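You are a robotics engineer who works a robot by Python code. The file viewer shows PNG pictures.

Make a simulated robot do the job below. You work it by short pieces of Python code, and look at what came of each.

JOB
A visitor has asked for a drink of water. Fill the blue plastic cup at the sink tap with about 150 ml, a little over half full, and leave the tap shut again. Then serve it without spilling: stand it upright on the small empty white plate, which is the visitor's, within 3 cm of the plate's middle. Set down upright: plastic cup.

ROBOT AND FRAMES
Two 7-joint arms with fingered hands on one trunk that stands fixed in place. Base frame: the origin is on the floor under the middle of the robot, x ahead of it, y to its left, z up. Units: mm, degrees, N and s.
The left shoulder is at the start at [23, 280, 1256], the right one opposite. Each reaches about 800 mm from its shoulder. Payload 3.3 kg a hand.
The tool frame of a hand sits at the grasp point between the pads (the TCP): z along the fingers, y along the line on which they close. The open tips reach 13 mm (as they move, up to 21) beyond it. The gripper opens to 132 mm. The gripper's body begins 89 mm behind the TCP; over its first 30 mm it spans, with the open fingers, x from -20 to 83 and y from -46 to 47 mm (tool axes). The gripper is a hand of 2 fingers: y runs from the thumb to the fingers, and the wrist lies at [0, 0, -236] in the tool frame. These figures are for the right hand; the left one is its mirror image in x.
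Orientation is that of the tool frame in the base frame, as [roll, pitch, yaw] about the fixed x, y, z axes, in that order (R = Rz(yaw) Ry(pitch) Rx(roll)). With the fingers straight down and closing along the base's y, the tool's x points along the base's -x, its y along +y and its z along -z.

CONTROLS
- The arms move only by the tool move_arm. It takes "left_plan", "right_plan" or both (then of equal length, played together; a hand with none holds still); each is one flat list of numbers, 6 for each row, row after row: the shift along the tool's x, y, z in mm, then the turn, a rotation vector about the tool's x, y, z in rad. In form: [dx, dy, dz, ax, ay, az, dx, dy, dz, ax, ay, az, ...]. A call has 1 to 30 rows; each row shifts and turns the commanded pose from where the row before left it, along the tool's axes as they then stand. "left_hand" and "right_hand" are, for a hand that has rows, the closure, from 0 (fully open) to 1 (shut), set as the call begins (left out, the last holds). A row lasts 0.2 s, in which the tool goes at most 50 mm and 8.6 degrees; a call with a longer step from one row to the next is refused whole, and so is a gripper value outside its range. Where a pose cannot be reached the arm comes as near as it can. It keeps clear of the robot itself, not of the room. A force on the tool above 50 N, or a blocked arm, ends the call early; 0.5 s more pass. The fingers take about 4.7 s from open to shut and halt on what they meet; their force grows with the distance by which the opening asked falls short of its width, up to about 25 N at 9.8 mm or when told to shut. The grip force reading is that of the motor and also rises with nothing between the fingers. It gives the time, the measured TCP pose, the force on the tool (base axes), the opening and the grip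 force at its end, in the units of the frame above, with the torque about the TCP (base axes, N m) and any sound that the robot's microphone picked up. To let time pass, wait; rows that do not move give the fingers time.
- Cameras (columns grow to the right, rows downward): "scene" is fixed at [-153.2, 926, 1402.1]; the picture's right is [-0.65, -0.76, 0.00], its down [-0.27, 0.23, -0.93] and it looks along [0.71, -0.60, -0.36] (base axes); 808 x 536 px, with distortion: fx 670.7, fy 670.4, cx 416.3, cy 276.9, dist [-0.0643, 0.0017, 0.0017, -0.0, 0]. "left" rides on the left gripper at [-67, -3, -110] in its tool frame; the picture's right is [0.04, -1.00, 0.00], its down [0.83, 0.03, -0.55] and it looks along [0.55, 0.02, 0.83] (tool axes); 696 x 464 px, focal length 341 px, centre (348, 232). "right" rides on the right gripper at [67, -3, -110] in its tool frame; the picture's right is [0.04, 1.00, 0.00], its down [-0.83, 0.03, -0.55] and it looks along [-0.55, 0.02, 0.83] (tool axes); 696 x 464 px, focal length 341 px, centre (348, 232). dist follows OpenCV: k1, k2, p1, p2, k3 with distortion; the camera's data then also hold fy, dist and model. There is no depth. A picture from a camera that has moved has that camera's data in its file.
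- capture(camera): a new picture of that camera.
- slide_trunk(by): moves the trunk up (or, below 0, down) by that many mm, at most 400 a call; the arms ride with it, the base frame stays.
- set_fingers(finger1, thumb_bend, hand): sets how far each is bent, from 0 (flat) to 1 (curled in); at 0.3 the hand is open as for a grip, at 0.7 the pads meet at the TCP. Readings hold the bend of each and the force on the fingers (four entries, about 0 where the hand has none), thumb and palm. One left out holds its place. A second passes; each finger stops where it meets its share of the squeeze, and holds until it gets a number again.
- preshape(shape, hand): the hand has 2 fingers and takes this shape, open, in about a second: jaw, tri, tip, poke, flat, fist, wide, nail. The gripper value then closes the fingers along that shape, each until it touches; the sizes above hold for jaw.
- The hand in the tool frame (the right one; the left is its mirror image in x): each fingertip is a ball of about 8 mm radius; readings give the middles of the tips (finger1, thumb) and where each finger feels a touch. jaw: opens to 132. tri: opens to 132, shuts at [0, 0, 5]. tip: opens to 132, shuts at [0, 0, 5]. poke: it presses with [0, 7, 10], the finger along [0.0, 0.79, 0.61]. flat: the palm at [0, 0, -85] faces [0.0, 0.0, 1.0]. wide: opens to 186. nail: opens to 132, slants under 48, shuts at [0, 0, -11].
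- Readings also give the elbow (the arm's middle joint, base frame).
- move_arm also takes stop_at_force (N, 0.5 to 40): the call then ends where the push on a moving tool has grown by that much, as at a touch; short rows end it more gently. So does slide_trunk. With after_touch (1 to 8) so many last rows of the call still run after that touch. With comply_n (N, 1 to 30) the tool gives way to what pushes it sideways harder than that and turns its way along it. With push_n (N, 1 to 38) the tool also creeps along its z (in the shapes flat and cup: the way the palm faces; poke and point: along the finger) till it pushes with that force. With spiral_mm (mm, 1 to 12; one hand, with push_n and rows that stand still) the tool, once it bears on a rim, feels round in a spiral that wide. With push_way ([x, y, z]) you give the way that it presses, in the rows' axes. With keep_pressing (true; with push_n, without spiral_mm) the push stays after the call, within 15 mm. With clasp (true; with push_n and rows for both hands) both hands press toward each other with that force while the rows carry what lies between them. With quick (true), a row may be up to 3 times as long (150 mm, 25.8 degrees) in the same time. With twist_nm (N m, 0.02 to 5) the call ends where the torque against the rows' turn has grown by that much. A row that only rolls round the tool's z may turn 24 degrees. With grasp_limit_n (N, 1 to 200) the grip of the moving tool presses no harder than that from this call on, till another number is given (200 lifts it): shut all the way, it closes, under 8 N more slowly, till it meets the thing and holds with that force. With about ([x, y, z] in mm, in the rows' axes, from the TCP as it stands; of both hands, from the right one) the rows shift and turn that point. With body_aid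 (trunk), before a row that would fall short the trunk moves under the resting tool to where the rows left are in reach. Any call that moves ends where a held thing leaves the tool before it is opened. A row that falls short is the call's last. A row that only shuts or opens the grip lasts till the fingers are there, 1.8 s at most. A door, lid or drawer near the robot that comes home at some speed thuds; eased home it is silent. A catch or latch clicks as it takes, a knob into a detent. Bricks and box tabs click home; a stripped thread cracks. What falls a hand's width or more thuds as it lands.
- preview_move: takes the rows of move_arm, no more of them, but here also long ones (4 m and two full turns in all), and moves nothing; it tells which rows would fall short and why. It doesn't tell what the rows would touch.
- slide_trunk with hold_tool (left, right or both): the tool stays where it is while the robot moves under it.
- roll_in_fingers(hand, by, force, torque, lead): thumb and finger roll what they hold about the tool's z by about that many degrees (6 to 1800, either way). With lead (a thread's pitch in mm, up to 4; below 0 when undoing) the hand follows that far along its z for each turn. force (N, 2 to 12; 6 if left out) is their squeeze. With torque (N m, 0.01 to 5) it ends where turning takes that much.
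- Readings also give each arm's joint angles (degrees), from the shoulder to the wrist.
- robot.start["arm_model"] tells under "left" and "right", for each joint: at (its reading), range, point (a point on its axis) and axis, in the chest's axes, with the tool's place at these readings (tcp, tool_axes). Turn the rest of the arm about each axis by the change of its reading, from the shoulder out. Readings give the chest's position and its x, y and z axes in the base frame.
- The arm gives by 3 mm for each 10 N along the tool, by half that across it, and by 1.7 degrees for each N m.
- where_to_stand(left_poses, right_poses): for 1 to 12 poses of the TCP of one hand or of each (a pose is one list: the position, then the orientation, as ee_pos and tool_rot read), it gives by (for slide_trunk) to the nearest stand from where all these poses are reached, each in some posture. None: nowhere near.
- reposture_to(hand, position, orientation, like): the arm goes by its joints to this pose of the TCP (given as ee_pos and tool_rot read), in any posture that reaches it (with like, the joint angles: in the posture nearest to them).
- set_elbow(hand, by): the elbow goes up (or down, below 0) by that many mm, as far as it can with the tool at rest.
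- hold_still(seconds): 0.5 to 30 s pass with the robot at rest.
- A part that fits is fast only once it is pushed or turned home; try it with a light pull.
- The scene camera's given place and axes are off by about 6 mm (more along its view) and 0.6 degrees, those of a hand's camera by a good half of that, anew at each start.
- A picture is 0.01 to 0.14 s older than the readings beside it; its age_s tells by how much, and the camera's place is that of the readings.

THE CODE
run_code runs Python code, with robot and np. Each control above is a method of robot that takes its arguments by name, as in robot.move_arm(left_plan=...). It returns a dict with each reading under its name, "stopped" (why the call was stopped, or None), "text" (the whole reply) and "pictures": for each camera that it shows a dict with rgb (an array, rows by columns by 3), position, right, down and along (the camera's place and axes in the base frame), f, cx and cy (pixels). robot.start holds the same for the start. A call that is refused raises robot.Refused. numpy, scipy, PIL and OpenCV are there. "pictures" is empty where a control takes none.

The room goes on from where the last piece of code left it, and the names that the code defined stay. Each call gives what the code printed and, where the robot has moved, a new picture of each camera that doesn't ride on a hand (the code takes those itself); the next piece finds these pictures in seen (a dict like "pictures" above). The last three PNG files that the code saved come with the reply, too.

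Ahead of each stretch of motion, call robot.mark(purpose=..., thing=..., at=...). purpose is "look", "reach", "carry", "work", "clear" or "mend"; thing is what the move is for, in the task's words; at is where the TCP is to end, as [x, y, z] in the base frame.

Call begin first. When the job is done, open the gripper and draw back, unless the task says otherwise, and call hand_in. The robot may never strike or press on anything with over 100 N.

Request:
begin()

```text
The code runs in /workdir/runs/start0.
time_s: 0.0
left_ee_pos: [387.9, 413.9, 1143.5]
left_tool_rot: [180.0, -0.1, -180.0]
left_ft_force: [0.0, -0.3, -0.3]
left_torque: [0.0, -0.03, 0.05]
left_width: 131.7
left_finger_force: 0.1
left_shape: jaw
left_bend: [0.3, 0.3]
left_finger forces: [0.0, 0.0, 0.1, 0.0, 0.0, 0.0]
left_fingertips: [[0.0, 73.9, 5.3], [-0.3, -75.0, 4.8]]
left_joint angles: [141.3, -8.9, 124.3, 94.3, 61.8, 47.8, -82.2]
left_elbow: [218.7, 257.1, 1470.9]
right_ee_pos: [279.3, 49.3, 1218.3]
right_tool_rot: [-179.9, 0.2, -180.0]
right_ft_force: [0.0, 0.0, -0.2]
right_torque: [-0.01, -0.03, -0.01]
right_width: 132.2
right_finger_force: 0.0
right_shape: jaw
right_bend: [0.3, 0.3]
right_finger forces: [0.0, 0.0, 0.0, 0.0, 0.1, 0.0]
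right_fingertips: [[0.0, 73.8, 4.6], [0.0, -73.6, 4.8]]
right_joint angles: [165.0, -19.7, -131.0, 82.0, 1.6, 72.9, 143.3]
right_elbow: [116.4, -163.0, 1506.9]
trunk travel left (down, up): [-537.0, 224.0]
chest position: [6.0, 1.0, 1255.6]
chest axes: [[0.9999, -0.0002, -0.0155], [0.0002, 1.0, -0.0016], [0.0155, 0.0016, 0.9999]]
at 0 s; pictures: scene
```

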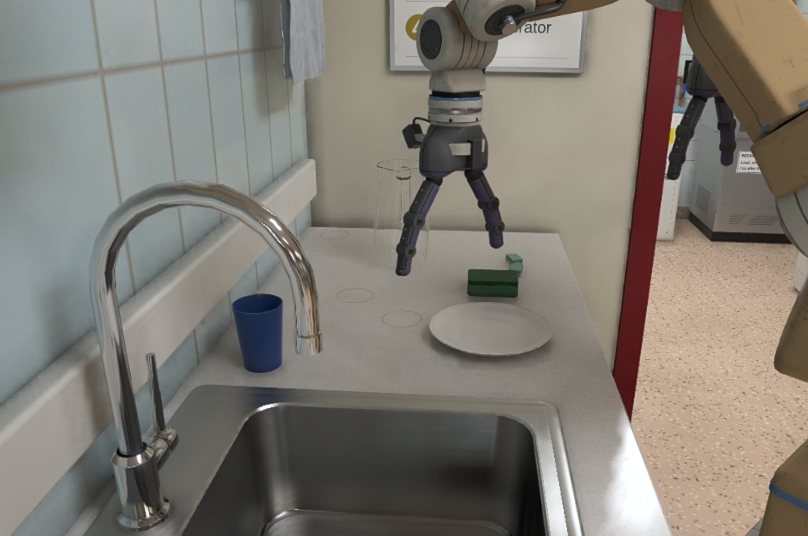

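```python
from PIL import Image
import json
print({k:(v if k not in('pictures','text') else None) for k,v in robot.start.items()})
P={}
for c in ['scene','left','right']:
    r=robot.capture(camera=c)
    p=r['pictures'][c]
    P[c]=p
    print(c,{k:v for k,v in p.items() if k!='rgb'})
    im=Image.fromarray(p['rgb']); im.resize((im.width*2,im.height*2),Image.LANCZOS).save(f'{c}0.png')
```

```text
{'stopped': None, 'text': None, 'time_s': 0.0, 'left_ee_pos': [387.9, 413.9, 1143.5], 'left_tool_rot': [180.0, -0.1, -180.0], 'left_ft_force': [0.0, -0.3, -0.3], 'left_torque': [0.0, -0.03, 0.05], 'left_width': 131.7, 'left_finger_force': 0.1, 'left_shape': 'jaw', 'left_bend': [0.3, 0.3], 'left_finger forces': [0.0, 0.0, 0.1, 0.0, 0.0, 0.0], 'left_fingertips': [[0.0, 73.9, 5.3], [-0.3, -75.0, 4.8]], 'left_joint angles': [141.3, -8.9, 124.3, 94.3, 61.8, 47.8, -82.2], 'left_elbow': [218.7, 257.1, 1470.9], 'right_ee_pos': [279.3, 49.3, 1218.3], 'right_tool_rot': [-179.9, 0.2, -180.0], 'right_ft_force': [0.0, 0.0, -0.2], 'right_torque': [-0.01, -0.03, -0.01], 'right_width': 132.2, 'right_finger_force': 0.0, 'right_shape': 'jaw', 'right_bend': [0.3, 0.3], 'right_finger forces': [0.0, 0.0, 0.0, 0.0, 0.1, 0.0], 'right_fingertips': [[0.0, 73.8, 4.6], [0.0, -73.6, 4.8]], 'right_joint angles': [165.0, -19.7, -131.0, 82.0, 1.6, 72.9, 143.3], 'right_elbow': [116.4, -163.0, 1506.9], 'trunk travel left (down, up)': [-537.0, 224.0], 'chest position': [6.0, 1.0, 1255.6], 'chest axes': [[0.9999, -0.0002, -0.0155], [0.0002, 1.0, -0.0016], [0.0155, 0.0016, 0.9999]], 'pictures': None, 'arm_model': {'left': {'at': [141.33, -8.89, 124.27, 94.35, 61.79, 47.81, -82.19], 'range': [[-66.0, 170.0], [-23.0, 147.0], [-147.0, 147.0], [2.0, 144.0], [-84.0, 84.0], [-115.0, 115.0], [-172.0, 172.0]], 'point':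 [[16.2, 212.2, 1.3], [16.2, 278.2, 1.4], [69.9, 264.6, 68.9], [210.0, 256.0, 219.4], [322.0, 417.0, 179.9], [374.7, 410.0, 133.2], [375.6, 410.2, 78.2]], 'axis': [[0.0, -1.0, -0.0016], [-0.7826, -0.001, 0.6225], [-0.6151, 0.1557, -0.773], [-0.5926, 0.5553, 0.5834], [-0.6527, 0.0933, -0.7519], [0.1358, 0.9907, 0.0051], [-0.0171, -0.0028, 0.9999]], 'slides': [False, False, False, False, False, False, False], 'tcp': [378.7, 410.7, -103.1], 'tool_axes': [[-0.9999, 0.0001, -0.0171], [0.0, 1.0, 0.0028], [0.0171, 0.0028, -0.9999]]}, 'right': {'at': [165.04, -19.72, -131.04, 82.0, 1.57, 72.9, 143.33], 'range': [[-66.0, 170.0], [-23.0, 147.0], [-147.0, 147.0], [2.0, 144.0], [-84.0, 84.0], [-115.0, 115.0], [-172.0, 172.0]], 'point': [[16.2, -216.2, 0.6], [16.2, -282.2, 0.5], [37.2, -252.9, 80.0], [102.3, -164.3, 254.0], [225.1, -9.0, 225.4], [265.9, 45.3, 205.4], [266.9, 45.4, 150.4]], 'axis': [[0.0, -1.0, -0.0016], [0.9669, 0.0004, -0.2551], [0.2402, 0.336, 0.9107], [-0.7858, 0.6181, -0.0208], [0.1586, 0.2339, 0.9593], [-0.8018, 0.5974, -0.0131], [0.0178, 0.002, -0.9998]], 'slides': [False, False, False, False, False, False, False], 'tcp': [270.1, 45.7, -30.9], 'tool_axes': [[-0.9998, 0.0003, -0.0178], [0.0003, 1.0, 0.002], [0.0178, 0.002, -0.9998]]}}}
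scene {'position': array([-153.2,  926. , 1402.1]), 'right': array([-0.6461, -0.7632,  0.    ]), 'down': array([-0.2716,  0.23  , -0.9345]), 'along': array([ 0.7132, -0.6038, -0.3559]), 'f': 670.7, 'cx': 416.3, 'cy': 276.9, 'fy': 670.4, 'dist': array([-0.0643,  0.0017,  0.0017, -0.    ,  0.    ]), 'model': 'radial', 'age_s': 0.101}
left {'position': array([ 454.1,  412. , 1253.7]), 'right': array([-0.0418, -0.9992,  0.0014]), 'down': array([-0.8316,  0.0356,  0.5542]), 'along': array([-0.5537,  0.0221, -0.8324]), 'f': 341.4, 'cx': 348.0, 'cy': 232.0, 'age_s': 0.043}
right {'position': array([ 212.7,   46.1, 1330.3]), 'right': array([-4.110e-02,  9.992e-01,  4.000e-04]), 'down': array([0.8324, 0.034 , 0.5533]), 'along': array([ 0.5528,  0.0231, -0.833 ]), 'f': 341.4, 'cx': 348.0, 'cy': 232.0, 'age_s': 0.038}
at 0 s; pictures: scene0.png, left0.png, right0.png
```

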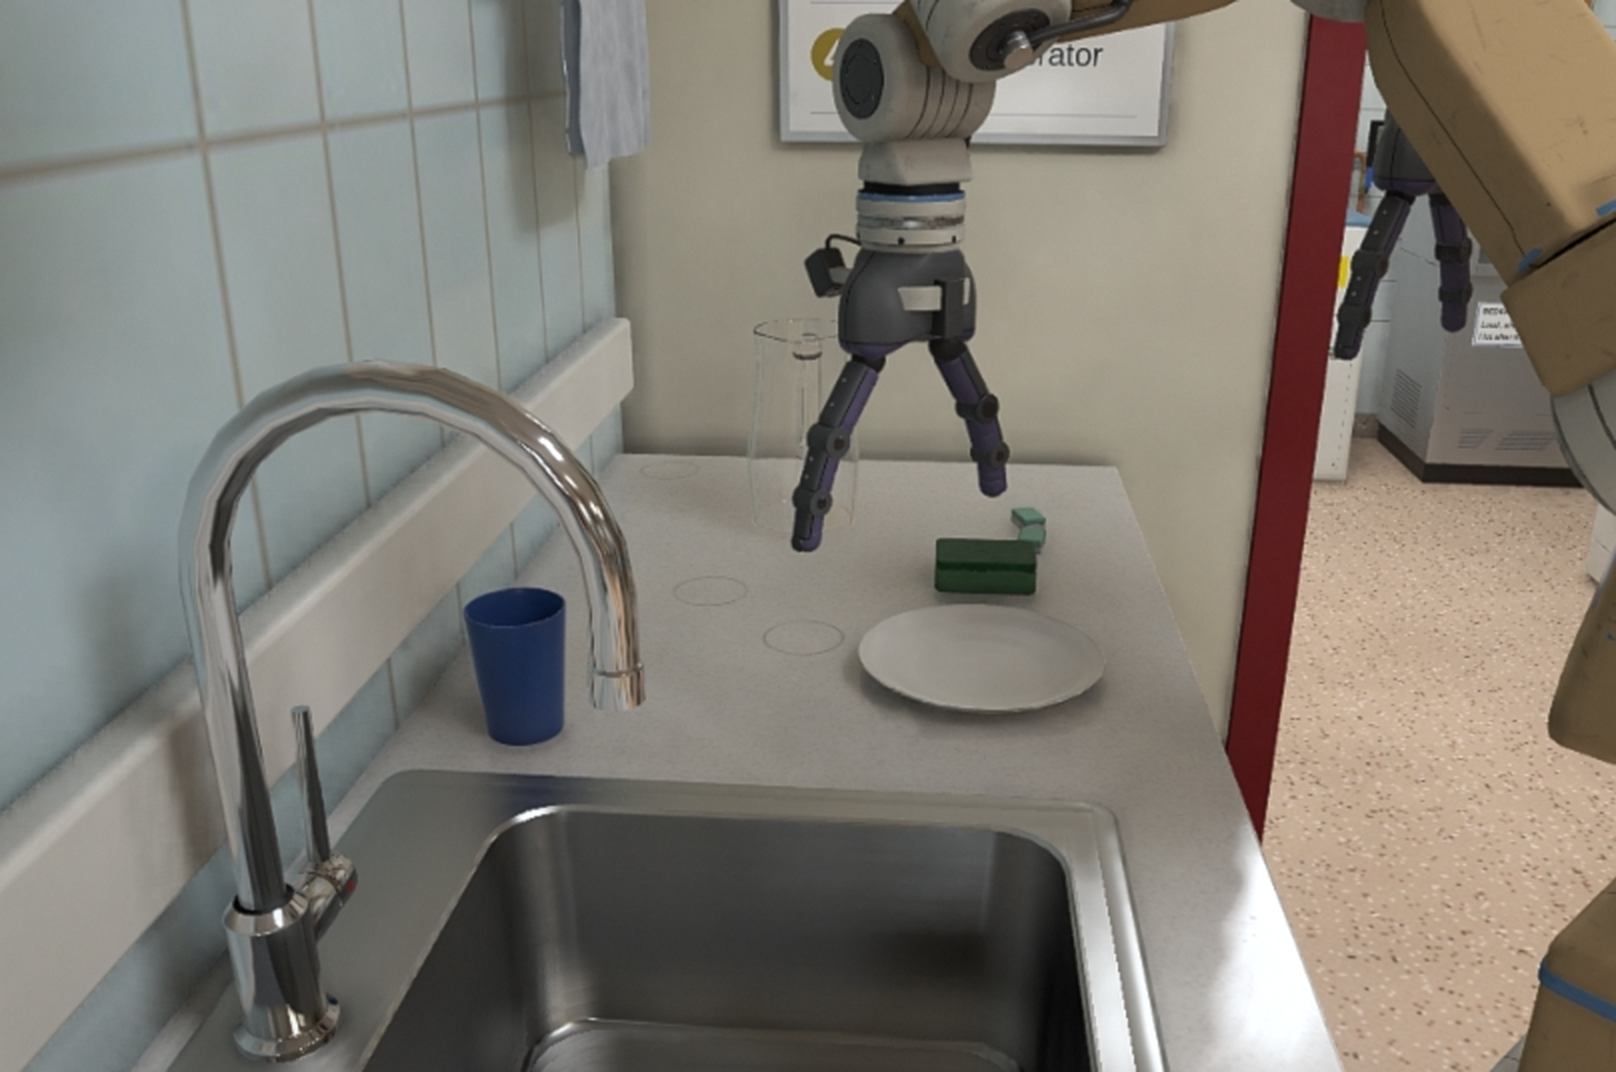

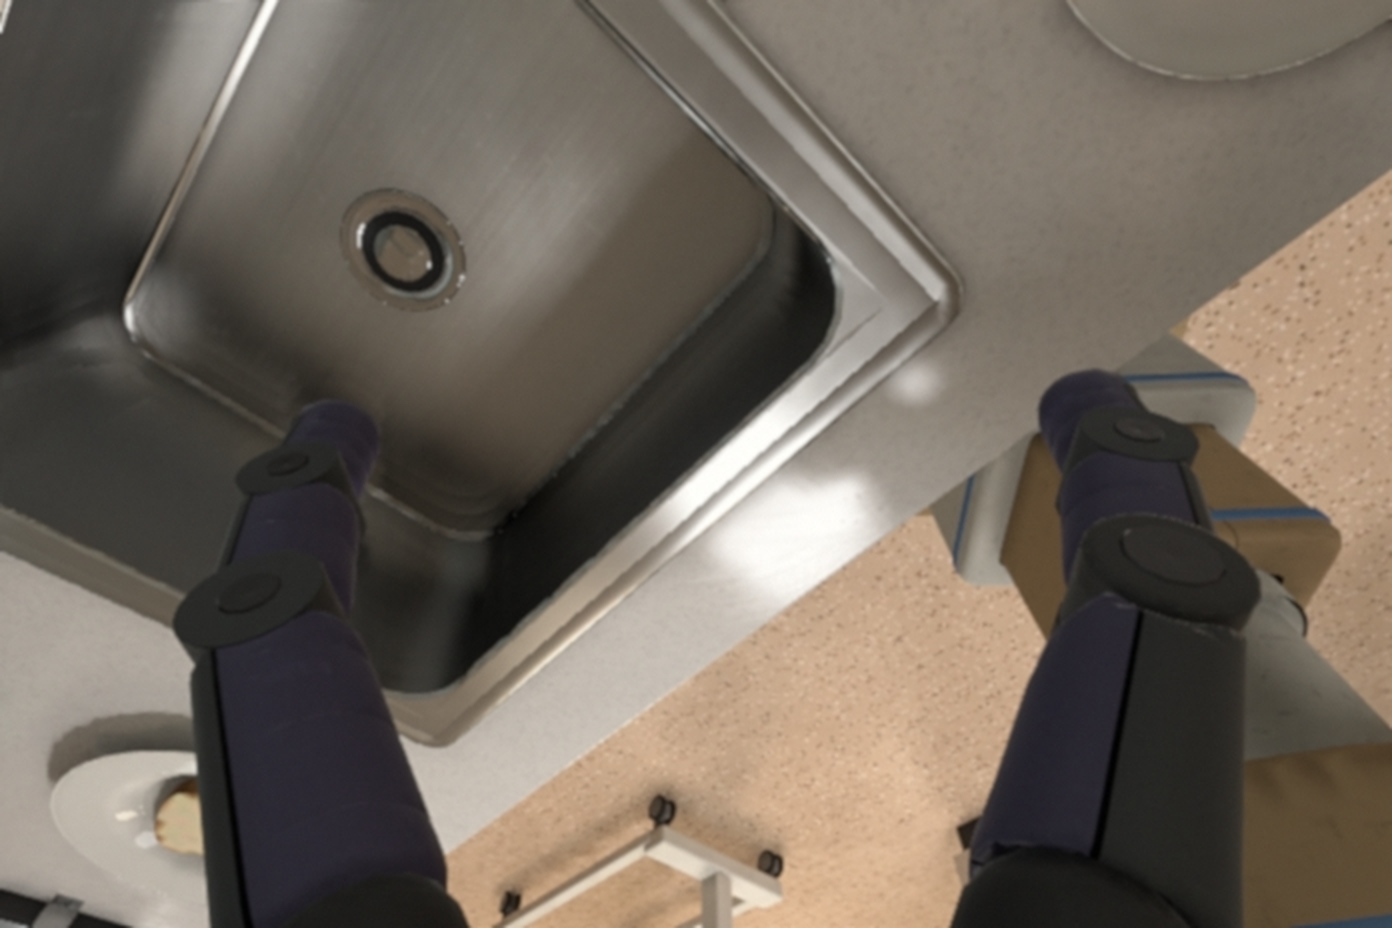

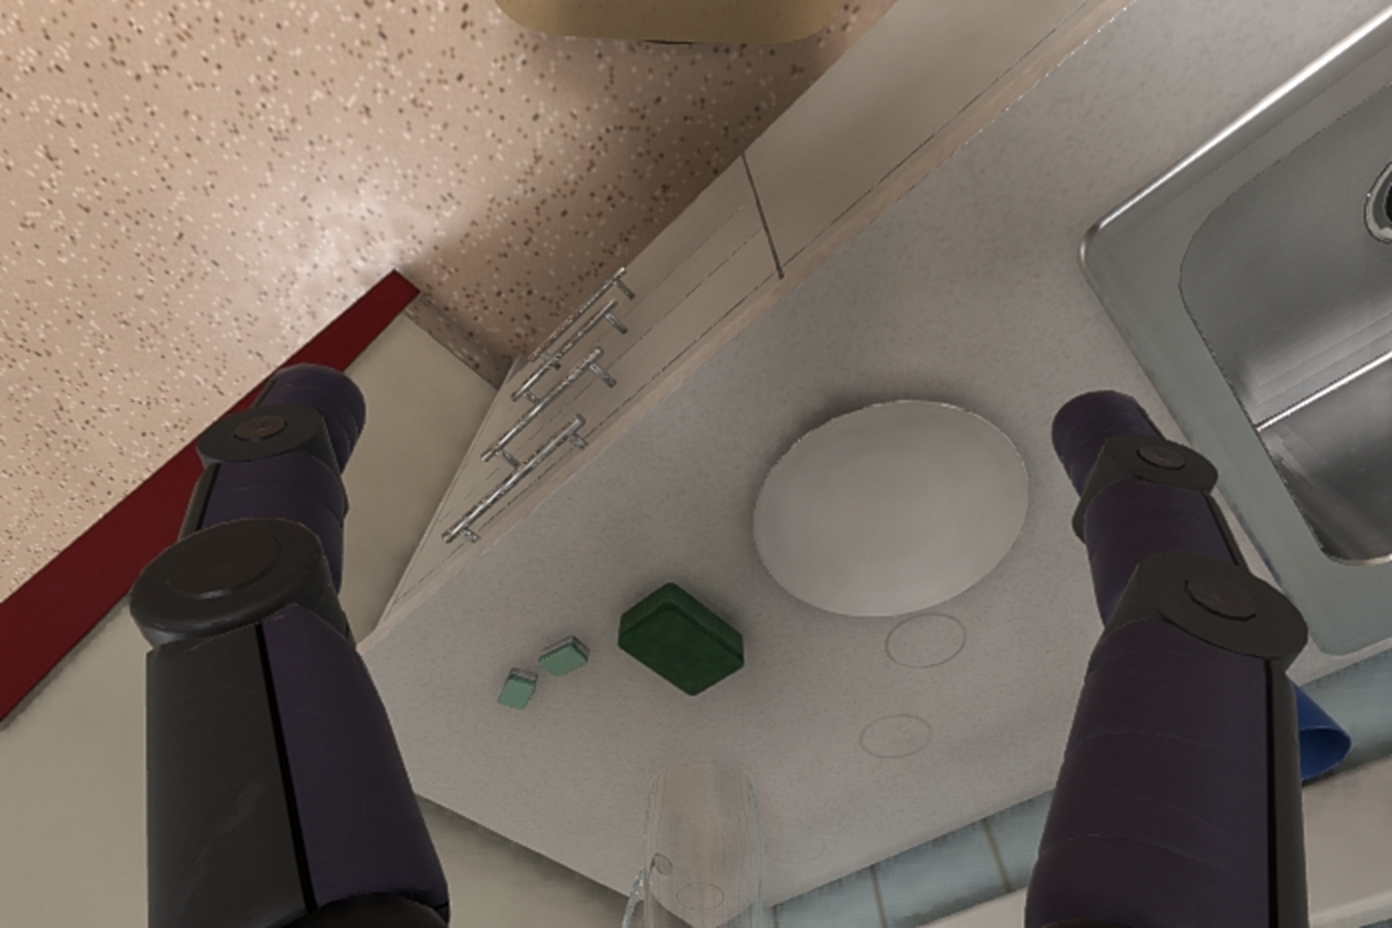

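```python
import cv2
from scipy.spatial.transform import Rotation as Rot
from scipy.optimize import least_squares
np.set_printoptions(precision=3,suppress=True)
def ray(p,u,v):
    f=p['f']; fy=p.get('fy',f)
    if 'dist' in p:
        K=np.array([[f,0,p['cx']],[0,fy,p['cy']],[0,0,1.]])
        x,y=cv2.undistortPoints(np.array([[[u,v]]],float),K,np.array(p['dist'],float))[0,0]
    else: x,y=(u-p['cx'])/f,(v-p['cy'])/f
    d=p['along']+x*p['right']+y*p['down']
    return np.array(p['position'],float),d/np.linalg.norm(d)
def proj(p,X):
    X=np.atleast_2d(X)-p['position']
    z=X@p['along']; x=X@p['right']/z; y=X@p['down']/z
    if 'dist' in p:
        k1,k2,p1,p2,k3=p['dist']; r2=x*x+y*y; s=1+k1*r2+k2*r2**2+k3*r2**3
        x,y=x*s+2*p1*x*y+p2*(r2+2*x*x), y*s+p1*(r2+2*y*y)+2*p2*x*y
    return np.c_[p['cx']+p['f']*x,p['cy']+p.get('fy',p['f'])*y]
def onz(p,u,v,z):
    o,d=ray(p,u,v); return o+d*(z-o[2])/d[2]
def tri(*obs):
    A=np.zeros((3,3));b=np.zeros(3);rs=[]
    for p,u,v in obs:
        o,d=ray(p,u,v);M=np.eye(3)-np.outer(d,d);A+=M;b+=M@o;rs.append((o,M))
    X=np.linalg.solve(A,b); return X,[round(float(np.linalg.norm(M@(X-o))),1) for o,M in rs]
def crop(p,box,s,name,grid=10):
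    from PIL import ImageDraw
    im=Image.fromarray(p['rgb']).crop(box); im=im.resize((im.width*s,im.height*s),Image.BICUBIC)
    d=ImageDraw.Draw(im)
    for u in range((box[0]//grid+1)*grid,box[2],grid):
        x=(u-box[0]+.5)*s; d.line([x,0,x,8],fill='yellow'); d.text((x-8,9),str(u),fill='yellow')
    for v in range((box[1]//grid+1)*grid,box[3],grid):
        y=(v-box[1]+.5)*s; d.line([0,y,8,y],fill='yellow'); d.text((10,y-5),str(v),fill='yellow')
    im.save(name); return im
S,L,R_=P['scene'],P['left'],P['right']
print('sink corner',tri((S,554,403),(L,480,143),(R_,542,123)))
print('ring1',tri((S,402,318.5),(R_,463,320.5)))
print('ring2',tri((S,355,295.5),(R_,448,368)))
print('plate',tri((S,491,328),(R_,446,254)))
print('cnr',tri((S,558,233),(R_,178,323)))
crop(S,(80,330,220,536),6,'a.png'); crop(S,(210,270,350,390),8,'b.png'); crop(S,(400,240,570,370),7,'c.png')
```

```text
sink corner (array([325.451, 281.171, 918.327]), [4.7, 7.1, 5.4])
ring1 (array([662.548, 265.436, 923.312]), [3.0, 3.0])
ring2 (array([798.934, 267.269, 922.899]), [3.5, 3.5])
plate (array([510.897, 201.993, 938.934]), [5.2, 5.2])
cnr (array([ 682.794, -208.247,  960.09 ]), [28.4, 28.4])
at 0 s; pictures: a.png, b.png, c.png
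```

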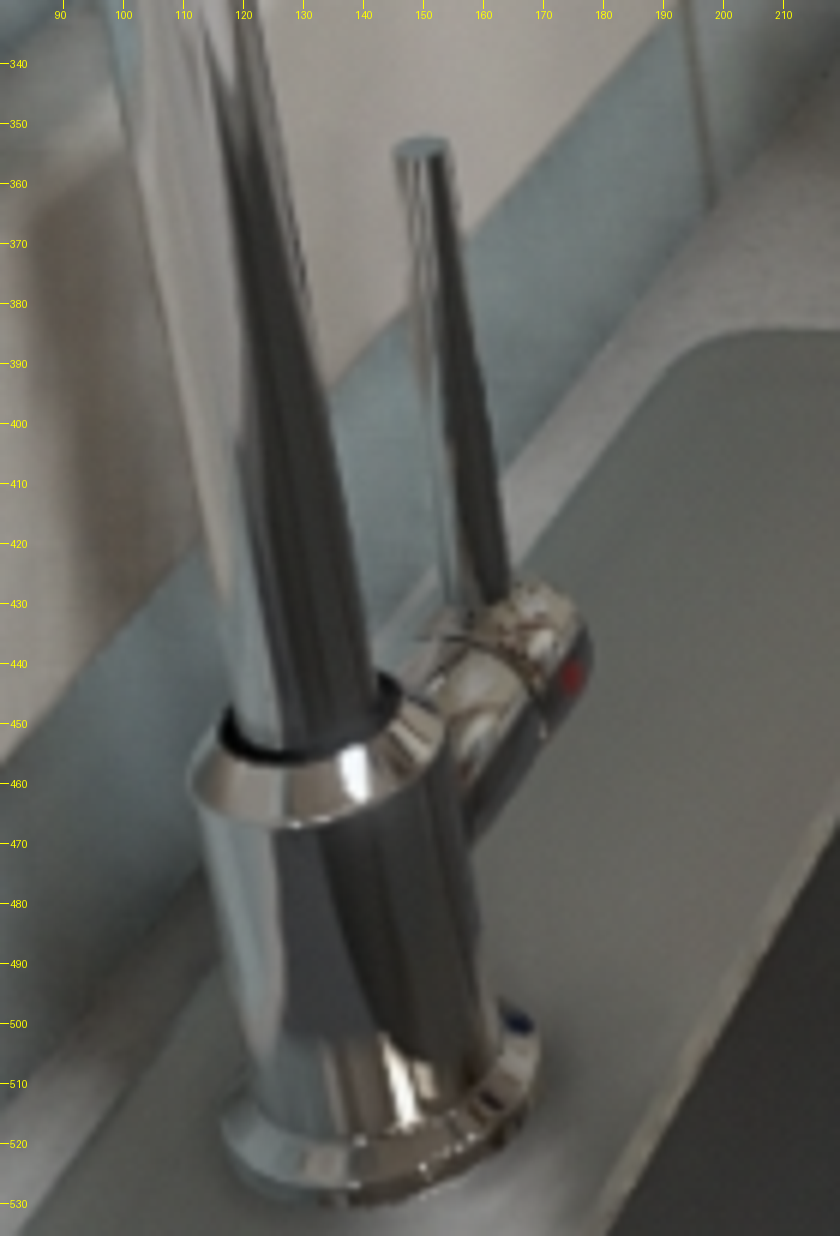

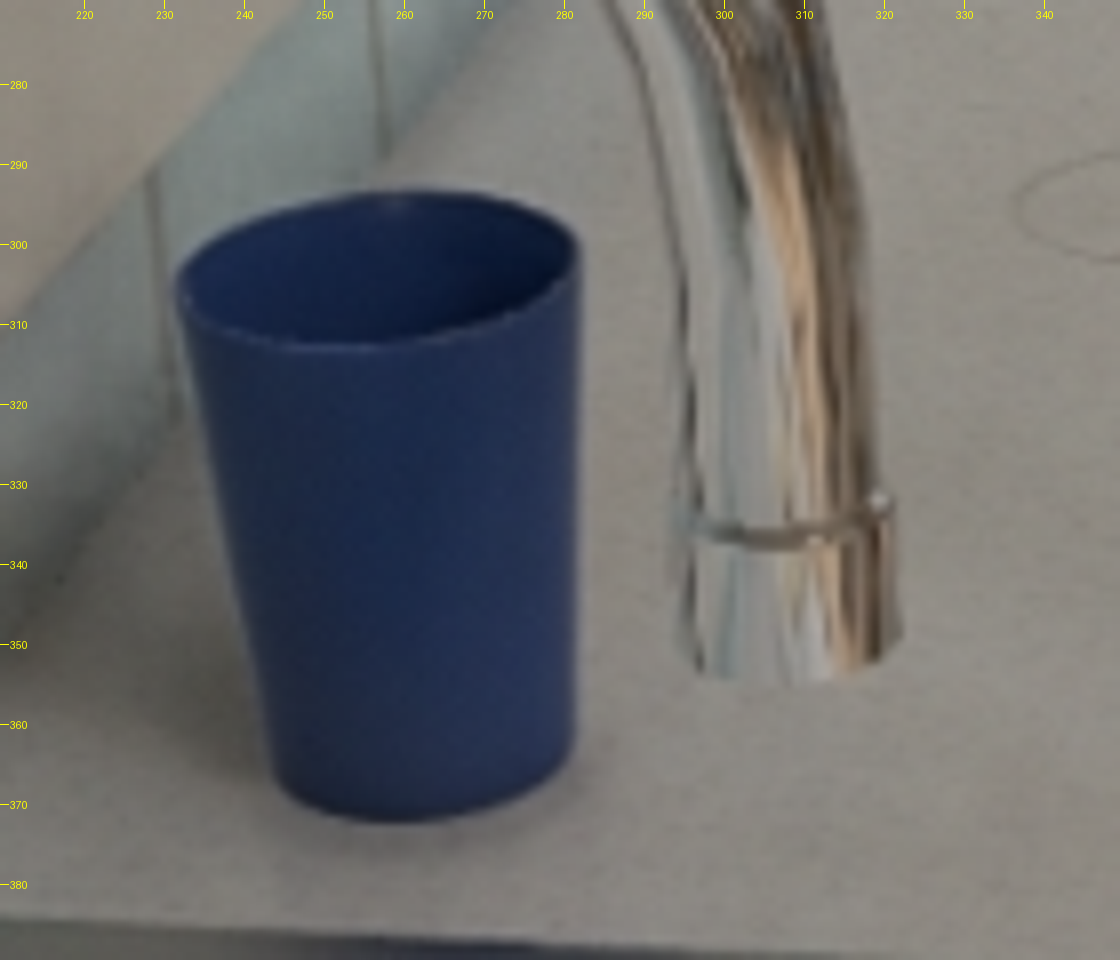

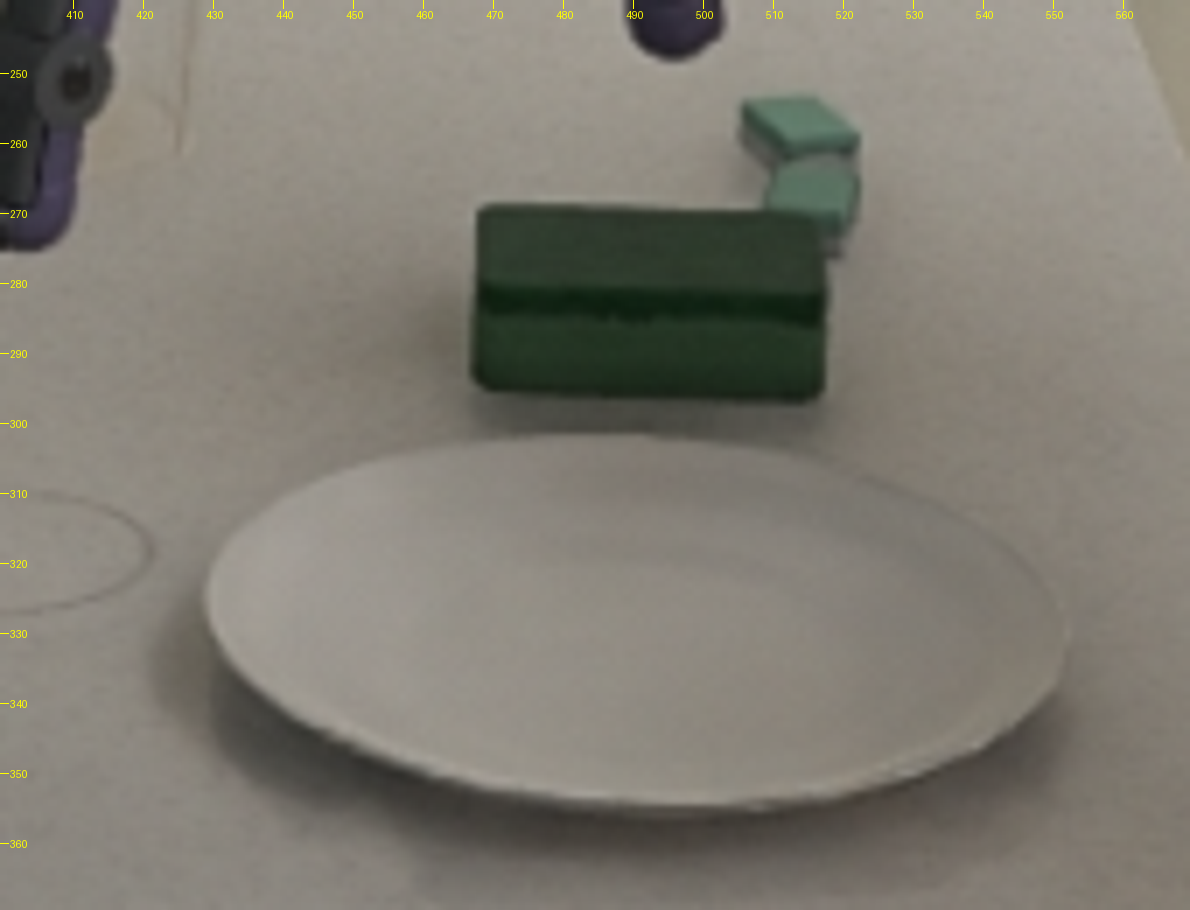

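```python
Z=920
print('front edge S',onz(S,558,233,Z),onz(S,669,535,Z))
print('front edge L',onz(L,695,86,Z),onz(L,225,427,Z))
print('front edge R',onz(R_,568,1,Z),onz(R_,182,325,Z))
print('back edge S',onz(S,311,227,Z),onz(S,199,363,Z),onz(S,70,530,Z))
print('back edge R',onz(R_,360,460,Z),onz(R_,525,397,Z),onz(R_,690,325,Z))
print('tap base',onz(S,143,512,Z+2))
print('cup base',onz(S,262.3,362.5,Z))
print('sink inner S',[onz(S,*q,Z) for q in [(275,403),(505,414),(246,419),(535,435),(186,532),(545,535)]])
print('sink outer S',[onz(S,*q,Z) for q in [(205,384),(545,401),(190,392),(558,410)]])
print('sink L',[onz(L,*q,Z) for q in [(480,143),(218,372),(417,145),(212,345),(0,276),(0,252)]])
```

```text
front edge S [ 819.618 -352.402  920.   ] [ 86.625 387.247 920.   ]
front edge L [378.938  96.818 920.   ] [-200.967  672.071  920.   ]
front edge R [200.155 264.99  920.   ] [ 693.379 -226.532  920.   ]
back edge S [1253.869   82.095  920.   ] [746.032 597.306 920.   ] [485.603 851.943 920.   ]
back edge R [1192.935  117.743  920.   ] [890.36  450.733 920.   ] [657.   667.87 920.  ]
tap base [462.989 783.078 922.   ]
cup base [685.484 522.156 920.   ]
sink inner S [array([570.072, 564.791, 920.   ]), array([350.279, 346.712, 920.   ]), array([559.362, 613.546, 920.   ]), array([292.792, 353.825, 920.   ]), array([407.535, 758.774, 920.   ]), array([170.032, 482.025, 920.   ])]
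sink outer S [array([679.919, 616.856, 920.   ]), array([336.932, 281.229, 920.   ]), array([672.291, 642.588, 920.   ]), array([310.864, 285.823, 920.   ])]
sink L [array([333.424, 284.337, 920.   ]), array([-30.086, 641.849, 920.   ]), array([334.028, 347.231, 920.   ]), array([ 36.771, 633.906, 920.   ]), array([183.486, 869.482, 920.   ]), array([220.986, 846.199, 920.   ])]
at 0 s; pictures: none, as the robot has not moved
```

```python
crop(R_,(580,0,696,180),7,'a.png'); crop(L,(150,80,250,170),10,'b.png'); crop(R_,(600,180,696,420),5,'c.png')
s2=np.sqrt(.5)
NA=np.array([s2,s2,0]);NB=np.array([-s2,s2,0]);UZ=np.array([0,0,1.])
def ab(X): X=np.asarray(X,float); return np.array([X@NA,X@NB,X[2]])
def xy(a,b,z): return a*NA+b*NB+z*UZ
def onb(p,u,v,b):
    o,d=ray(p,u,v); return o+d*(b-o@NB)/(d@NB)
def ona(p,u,v,a):
    o,d=ray(p,u,v); return o+d*(a-o@NA)/(d@NA)
tb=ab(onz(S,143,512,Z+2));print(tb)
for n,q in dict(outlet=(308,350),top=(190,181),colltop=(131,448),pipe=(103,280)).items(): print(n,ab(onb(S,*q,tb[1])))
for n,q in dict(levtop=(149.7,354),levbase=(159,432),hub=(163,442)).items(): print(n,ab(ona(S,*q,tb[0])))
print(ab(S['position']))
```

```text
[881.102 226.337 922.   ]
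outlet [ 690.176  226.337 1122.489]
top [ 783.237  226.337 1277.939]
colltop [ 880.543  226.337 1002.914]
pipe [ 877.684  226.337 1185.145]
levtop [ 881.102  158.649 1074.589]
levbase [881.102 166.196 981.937]
hub [881.102 161.318 965.474]
[ 546.452  763.11  1402.1  ]
at 0 s; pictures: a.png, b.png, c.png
```

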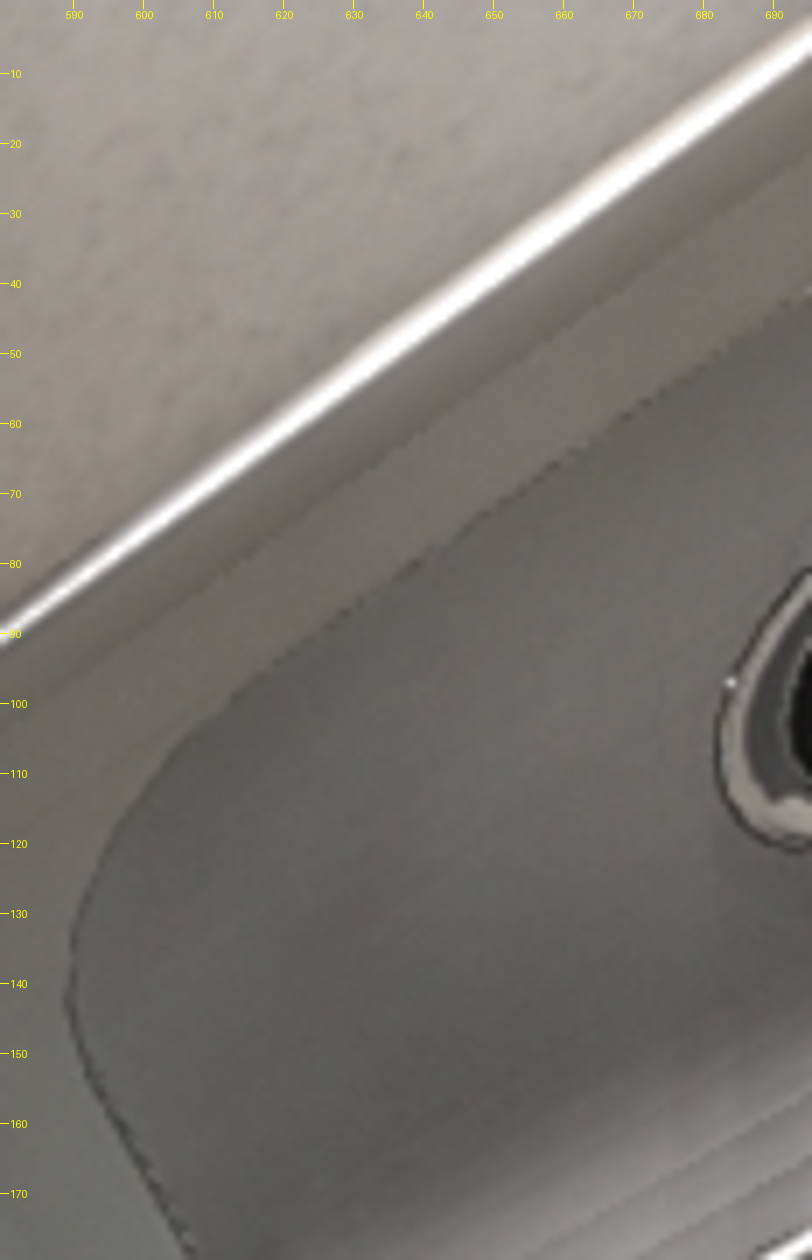

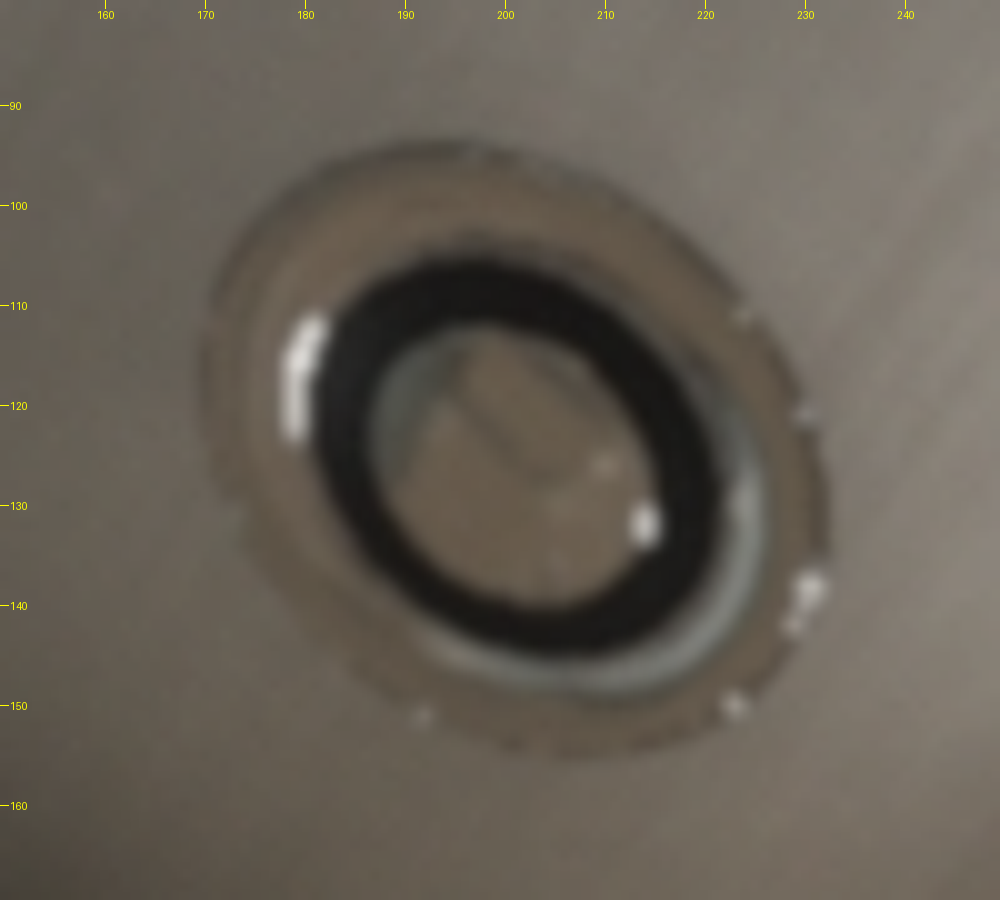

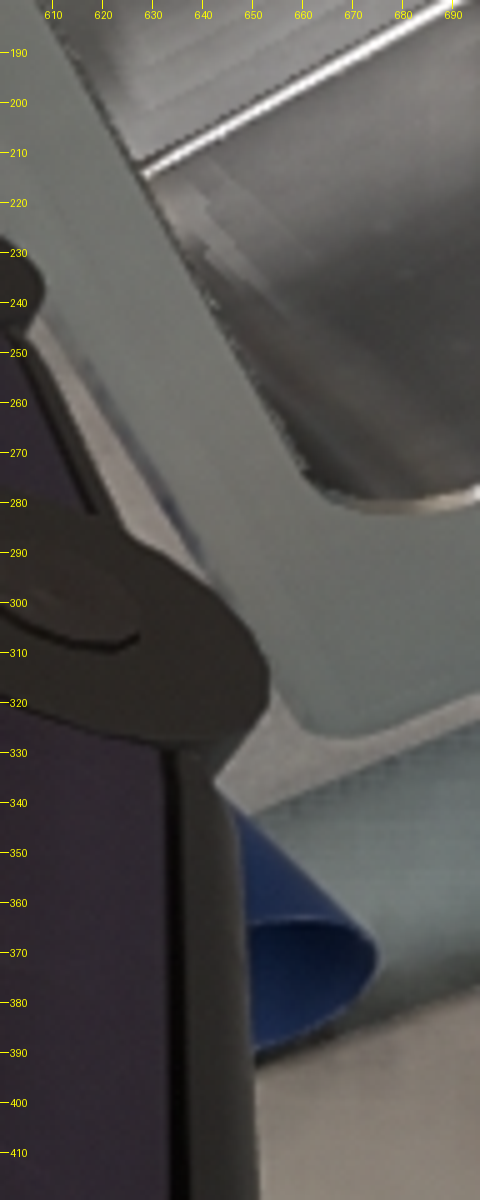

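```python
def fitcirc(obs,x0,fixz=None):
    def res(q):
        c=np.array([q[0],q[1],q[2] if fixz is None else fixz]);out=[]
        t=np.linspace(0,2*np.pi,1441)
        C=c+q[3]*np.c_[np.cos(t),np.sin(t),0*t]
        for p,pts in obs:
            uv=proj(p,C)
            for u in pts:
                X=onz(p,*u,c[2]); sg=np.sign(np.linalg.norm(X-c)-q[3])
                out.append(sg*np.min(np.linalg.norm(uv-u,axis=1)))
        return out
    def res0(q):
        z=q[2] if fixz is None else fixz
        return [np.linalg.norm(onz(p,*u,z)[:2]-q[:2])-q[3] for p,pts in obs for u in pts]
    r=least_squares(res0,x0); 
    return r.x,np.round(res(r.x),1)
drL=[(193,93.3),(169.2,118),(208,155.5),(232.5,131),(224,110),(180,141),(176,101),(224,150)]
drR=[(695,80.5),(681.7,106),(692,121),(686,92),(684,115)]
d,e=fitcirc([(L,drL),(R_,drR)],[300,600,740,42]);print('drain',d,ab(d[:3]),e)
rimS=[(231.5,305),(282,301),(262,293),(252,313.7),(240,297.3),(272,309.5),(275,295)]
rimR=[(675,371),(660,363.5),(650,389.5),(665,382),(650,364)]
d,e=fitcirc([(S,rimS),(R_,rimR)],[685,522,1020,37]);print('rim',d,ab(d[:3]),e)
d,e=fitcirc([(S,[(243.5,366),(259,372.4),(281.3,361),(250,371),(272,370),(278,366.5)])],[685,522,920,27],fixz=920);print('base',d,ab(d[:3]),e)
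plS=[(428.6,325),(552,330),(487,301.5),(495,354.5),(450,345),(538,346),(450,305.7),(530,309)]
plR=[(377,259),(514,245),(455,200),(436,308)]
plL=[(534,1),(606,39),(695,11)]
d,e=fitcirc([(S,plS),(R_,plR),(L,plL)],[510,200,940,95]);print('plate',d,ab(d[:3]),e)
def Rtool(heading,pitch,flip=False):
    # z along heading, pitched down; x up-ish (flip False) or down-ish
    h,p=np.radians([heading,pitch])
    z=np.array([np.cos(h)*np.cos(p),np.sin(h)*np.cos(p),-np.sin(p)])
    y=np.array([-np.sin(h),np.cos(h),0.]) 
    if flip:y=-y
    return np.c_[np.cross(y,z),y,z]
def rpy(R): return Rot.from_matrix(R).as_euler('xyz',degrees=True)
def pose(p,R): return [float(v) for v in list(p)+list(rpy(R))]
print(Rtool(0,90))
for nm,p,h,pi in [('cup',(685,522,990),20,30),('cup',(685,522,990),20,45),('cup',(685,522,990),20,55),('sink',(328,648,810),45,45),('sink',(328,648,810),45,55),('plate',(510,200,1000),-10,45)]:
    print(nm,h,pi,robot.where_to_stand(left_poses=[pose(p,Rtool(h,pi))])['text'])
for h,pi in [(70,0),(70,20)]:
    print(robot.where_to_stand(right_poses=[pose((328,648,1040),Rtool(h,pi,True))])['text'])
```

```text
drain [312.257 634.798 749.831  43.144] [669.669 228.071 749.831] [ 3.8  0.8 -0.4  2.3  2.7 -1.5  2.   0.5  0.6 -2.5 -2.8 -0.5 -4.1]
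rim [ 677.642  521.253 1018.965   38.393] [ 847.746 -110.584 1018.965] [ 1.5 -3.5  1.  -1.   1.6 -2.7 -0.3  4.6  3.  -2.6 -1.6  2.5]
base [ 683.336  523.115 2180.335   28.135] [ 853.09  -113.293 2180.335] [ 0.   0.1  0.1 -0.2  0.  -0.2]
plate [518.612 199.283 943.678  98.471] [ 507.629 -225.8    943.678] [ 1.4 -0.9  0.4  0.5 -0.2 -0.8  1.3  0.4  0.4 -1.   4.  -3.5  1.4 -3.4
 -3.8]
[[-1. -0.  0.]
 [ 0.  1.  0.]
 [-0.  0. -1.]]
cup 20 30 by: -200.0
cup 20 45 by: -100.0
cup 20 55 by: None
sink 45 45 by: 0.0
sink 45 55 by: 0.0
plate -10 45 by: 0.0
code5:42: UserWarning: Gimbal lock detected. Setting third angle to zero since it is not possible to uniquely determine all angles.
  print(robot.where_to_stand(right_poses=[pose((328,648,1040),Rtool(h,pi,True))])['text'])
by: None
by: None
at 0 s; pictures: scene
```

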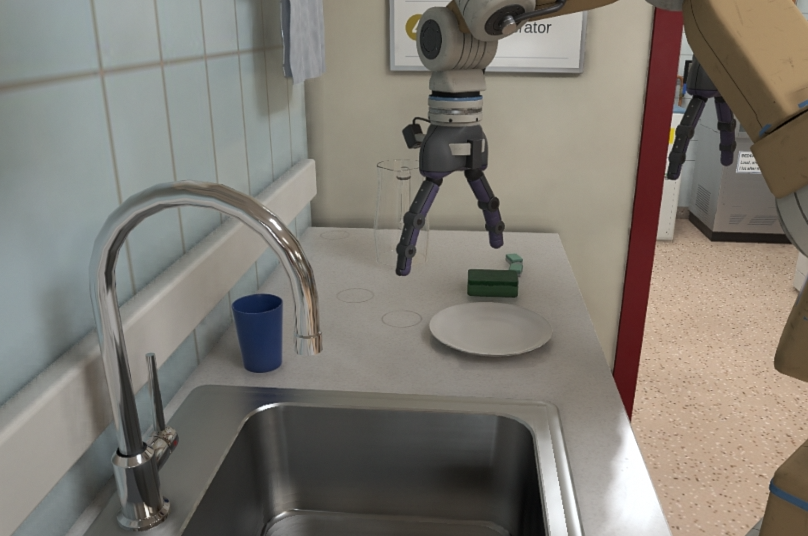

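```python
AM=robot.start['arm_model']
def fk(side,q,chest=None,axes=None):
    m=AM[side]; Rm=np.eye(3); t=np.zeros(3); pts=[]
    for i in range(7):
        p=np.array(m['point'][i]); a=np.array(m['axis'][i]); a=a/np.linalg.norm(a)
        pts.append(Rm@p+t)
        Ri=cv2.Rodrigues(a*np.radians(q[i]-m['at'][i]))[0]
        t=t+Rm@(p-Ri@p); Rm=Rm@Ri
    tcp=Rm@np.array(m['tcp'])+t; Rt=Rm@np.array(m['tool_axes']).T
    C=np.array(robot.start['chest position'] if chest is None else chest); A=np.array(robot.start['chest axes'] if axes is None else axes).T
    return A@tcp+C, A@Rt, np.array([A@p+C for p in pts])
for s in ['left','right']:
    p,Rm,pts=fk(s,robot.start[s+'_joint angles']);print(p,rpy(Rm));print(pts)
q=np.array(robot.start['left_joint angles'])
for e in [2,10,20,30,40,60]:
    q[3]=e; pts=fk('left',q)[2]; print(e,np.linalg.norm(pts[5]-pts[1]))
def ik(side,p,Rm,q0,dz=0,w=0.02):
    rg=np.array(AM[side]['range']); ch=np.array(robot.start['chest position'])+[0,0,dz]
    q0=np.clip(q0,rg[:,0]+.01,rg[:,1]-.01)
    def res(q):
        a,b,_=fk(side,q,ch); return np.r_[a-p,300*cv2.Rodrigues(Rm.T@b)[0].ravel(),w*(q-q0)]
    r=least_squares(res,q0,bounds=(rg[:,0],rg[:,1]),max_nfev=60)
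    return r.x,np.linalg.norm(r.fun[:6]),fk(side,r.x,ch)[2]
for pi in [25,35,40,45,50]:
  for h in [15,20,28]:
    print(pi,h,robot.where_to_stand(left_poses=[pose((683,522,995),Rtool(h,pi))])['text'])
crop(L,(440,140,696,464),4,'a.png',20)
```

```text
[ 383.42   411.289 1145.897] [179.921   0.094 179.909]
[[  22.261  213.199 1256.309]
 [  22.276  279.199 1256.304]
 [  77.047  265.681 1322.956]
 [ 219.55   257.25  1471.198]
 [ 331.119  418.063 1429.746]
 [ 383.074  410.927 1382.237]
 [ 383.123  411.048 1327.228]]
[ 275.334   46.795 1220.375] [ 179.943    0.071 -179.939]
[[  22.164 -215.202 1256.295]
 [  22.15  -281.202 1256.3  ]
 [  44.444 -251.808 1335.414]
 [ 112.365 -162.995 1508.228]
 [ 234.629   -7.684 1477.445]
 [ 275.047   46.631 1456.718]
 [ 275.136   46.676 1401.708]]
2 527.2405855820541
10 529.2908434263147
20 528.3235251971296
30 523.4427317985683
40 514.68863368628
60 485.8821527654447
25 15 by: -200.0
25 20 by: -200.0
25 28 by: -200.0
35 15 by: -100.0
35 20 by: -100.0
35 28 by: -100.0
40 15 by: -100.0
40 20 by: -100.0
40 28 by: -100.0
45 15 by: -100.0
45 20 by: -100.0
45 28 by: -100.0
50 15 by: None
50 20 by: None
50 28 by: None
at 0 s; pictures: scene, a.png
```

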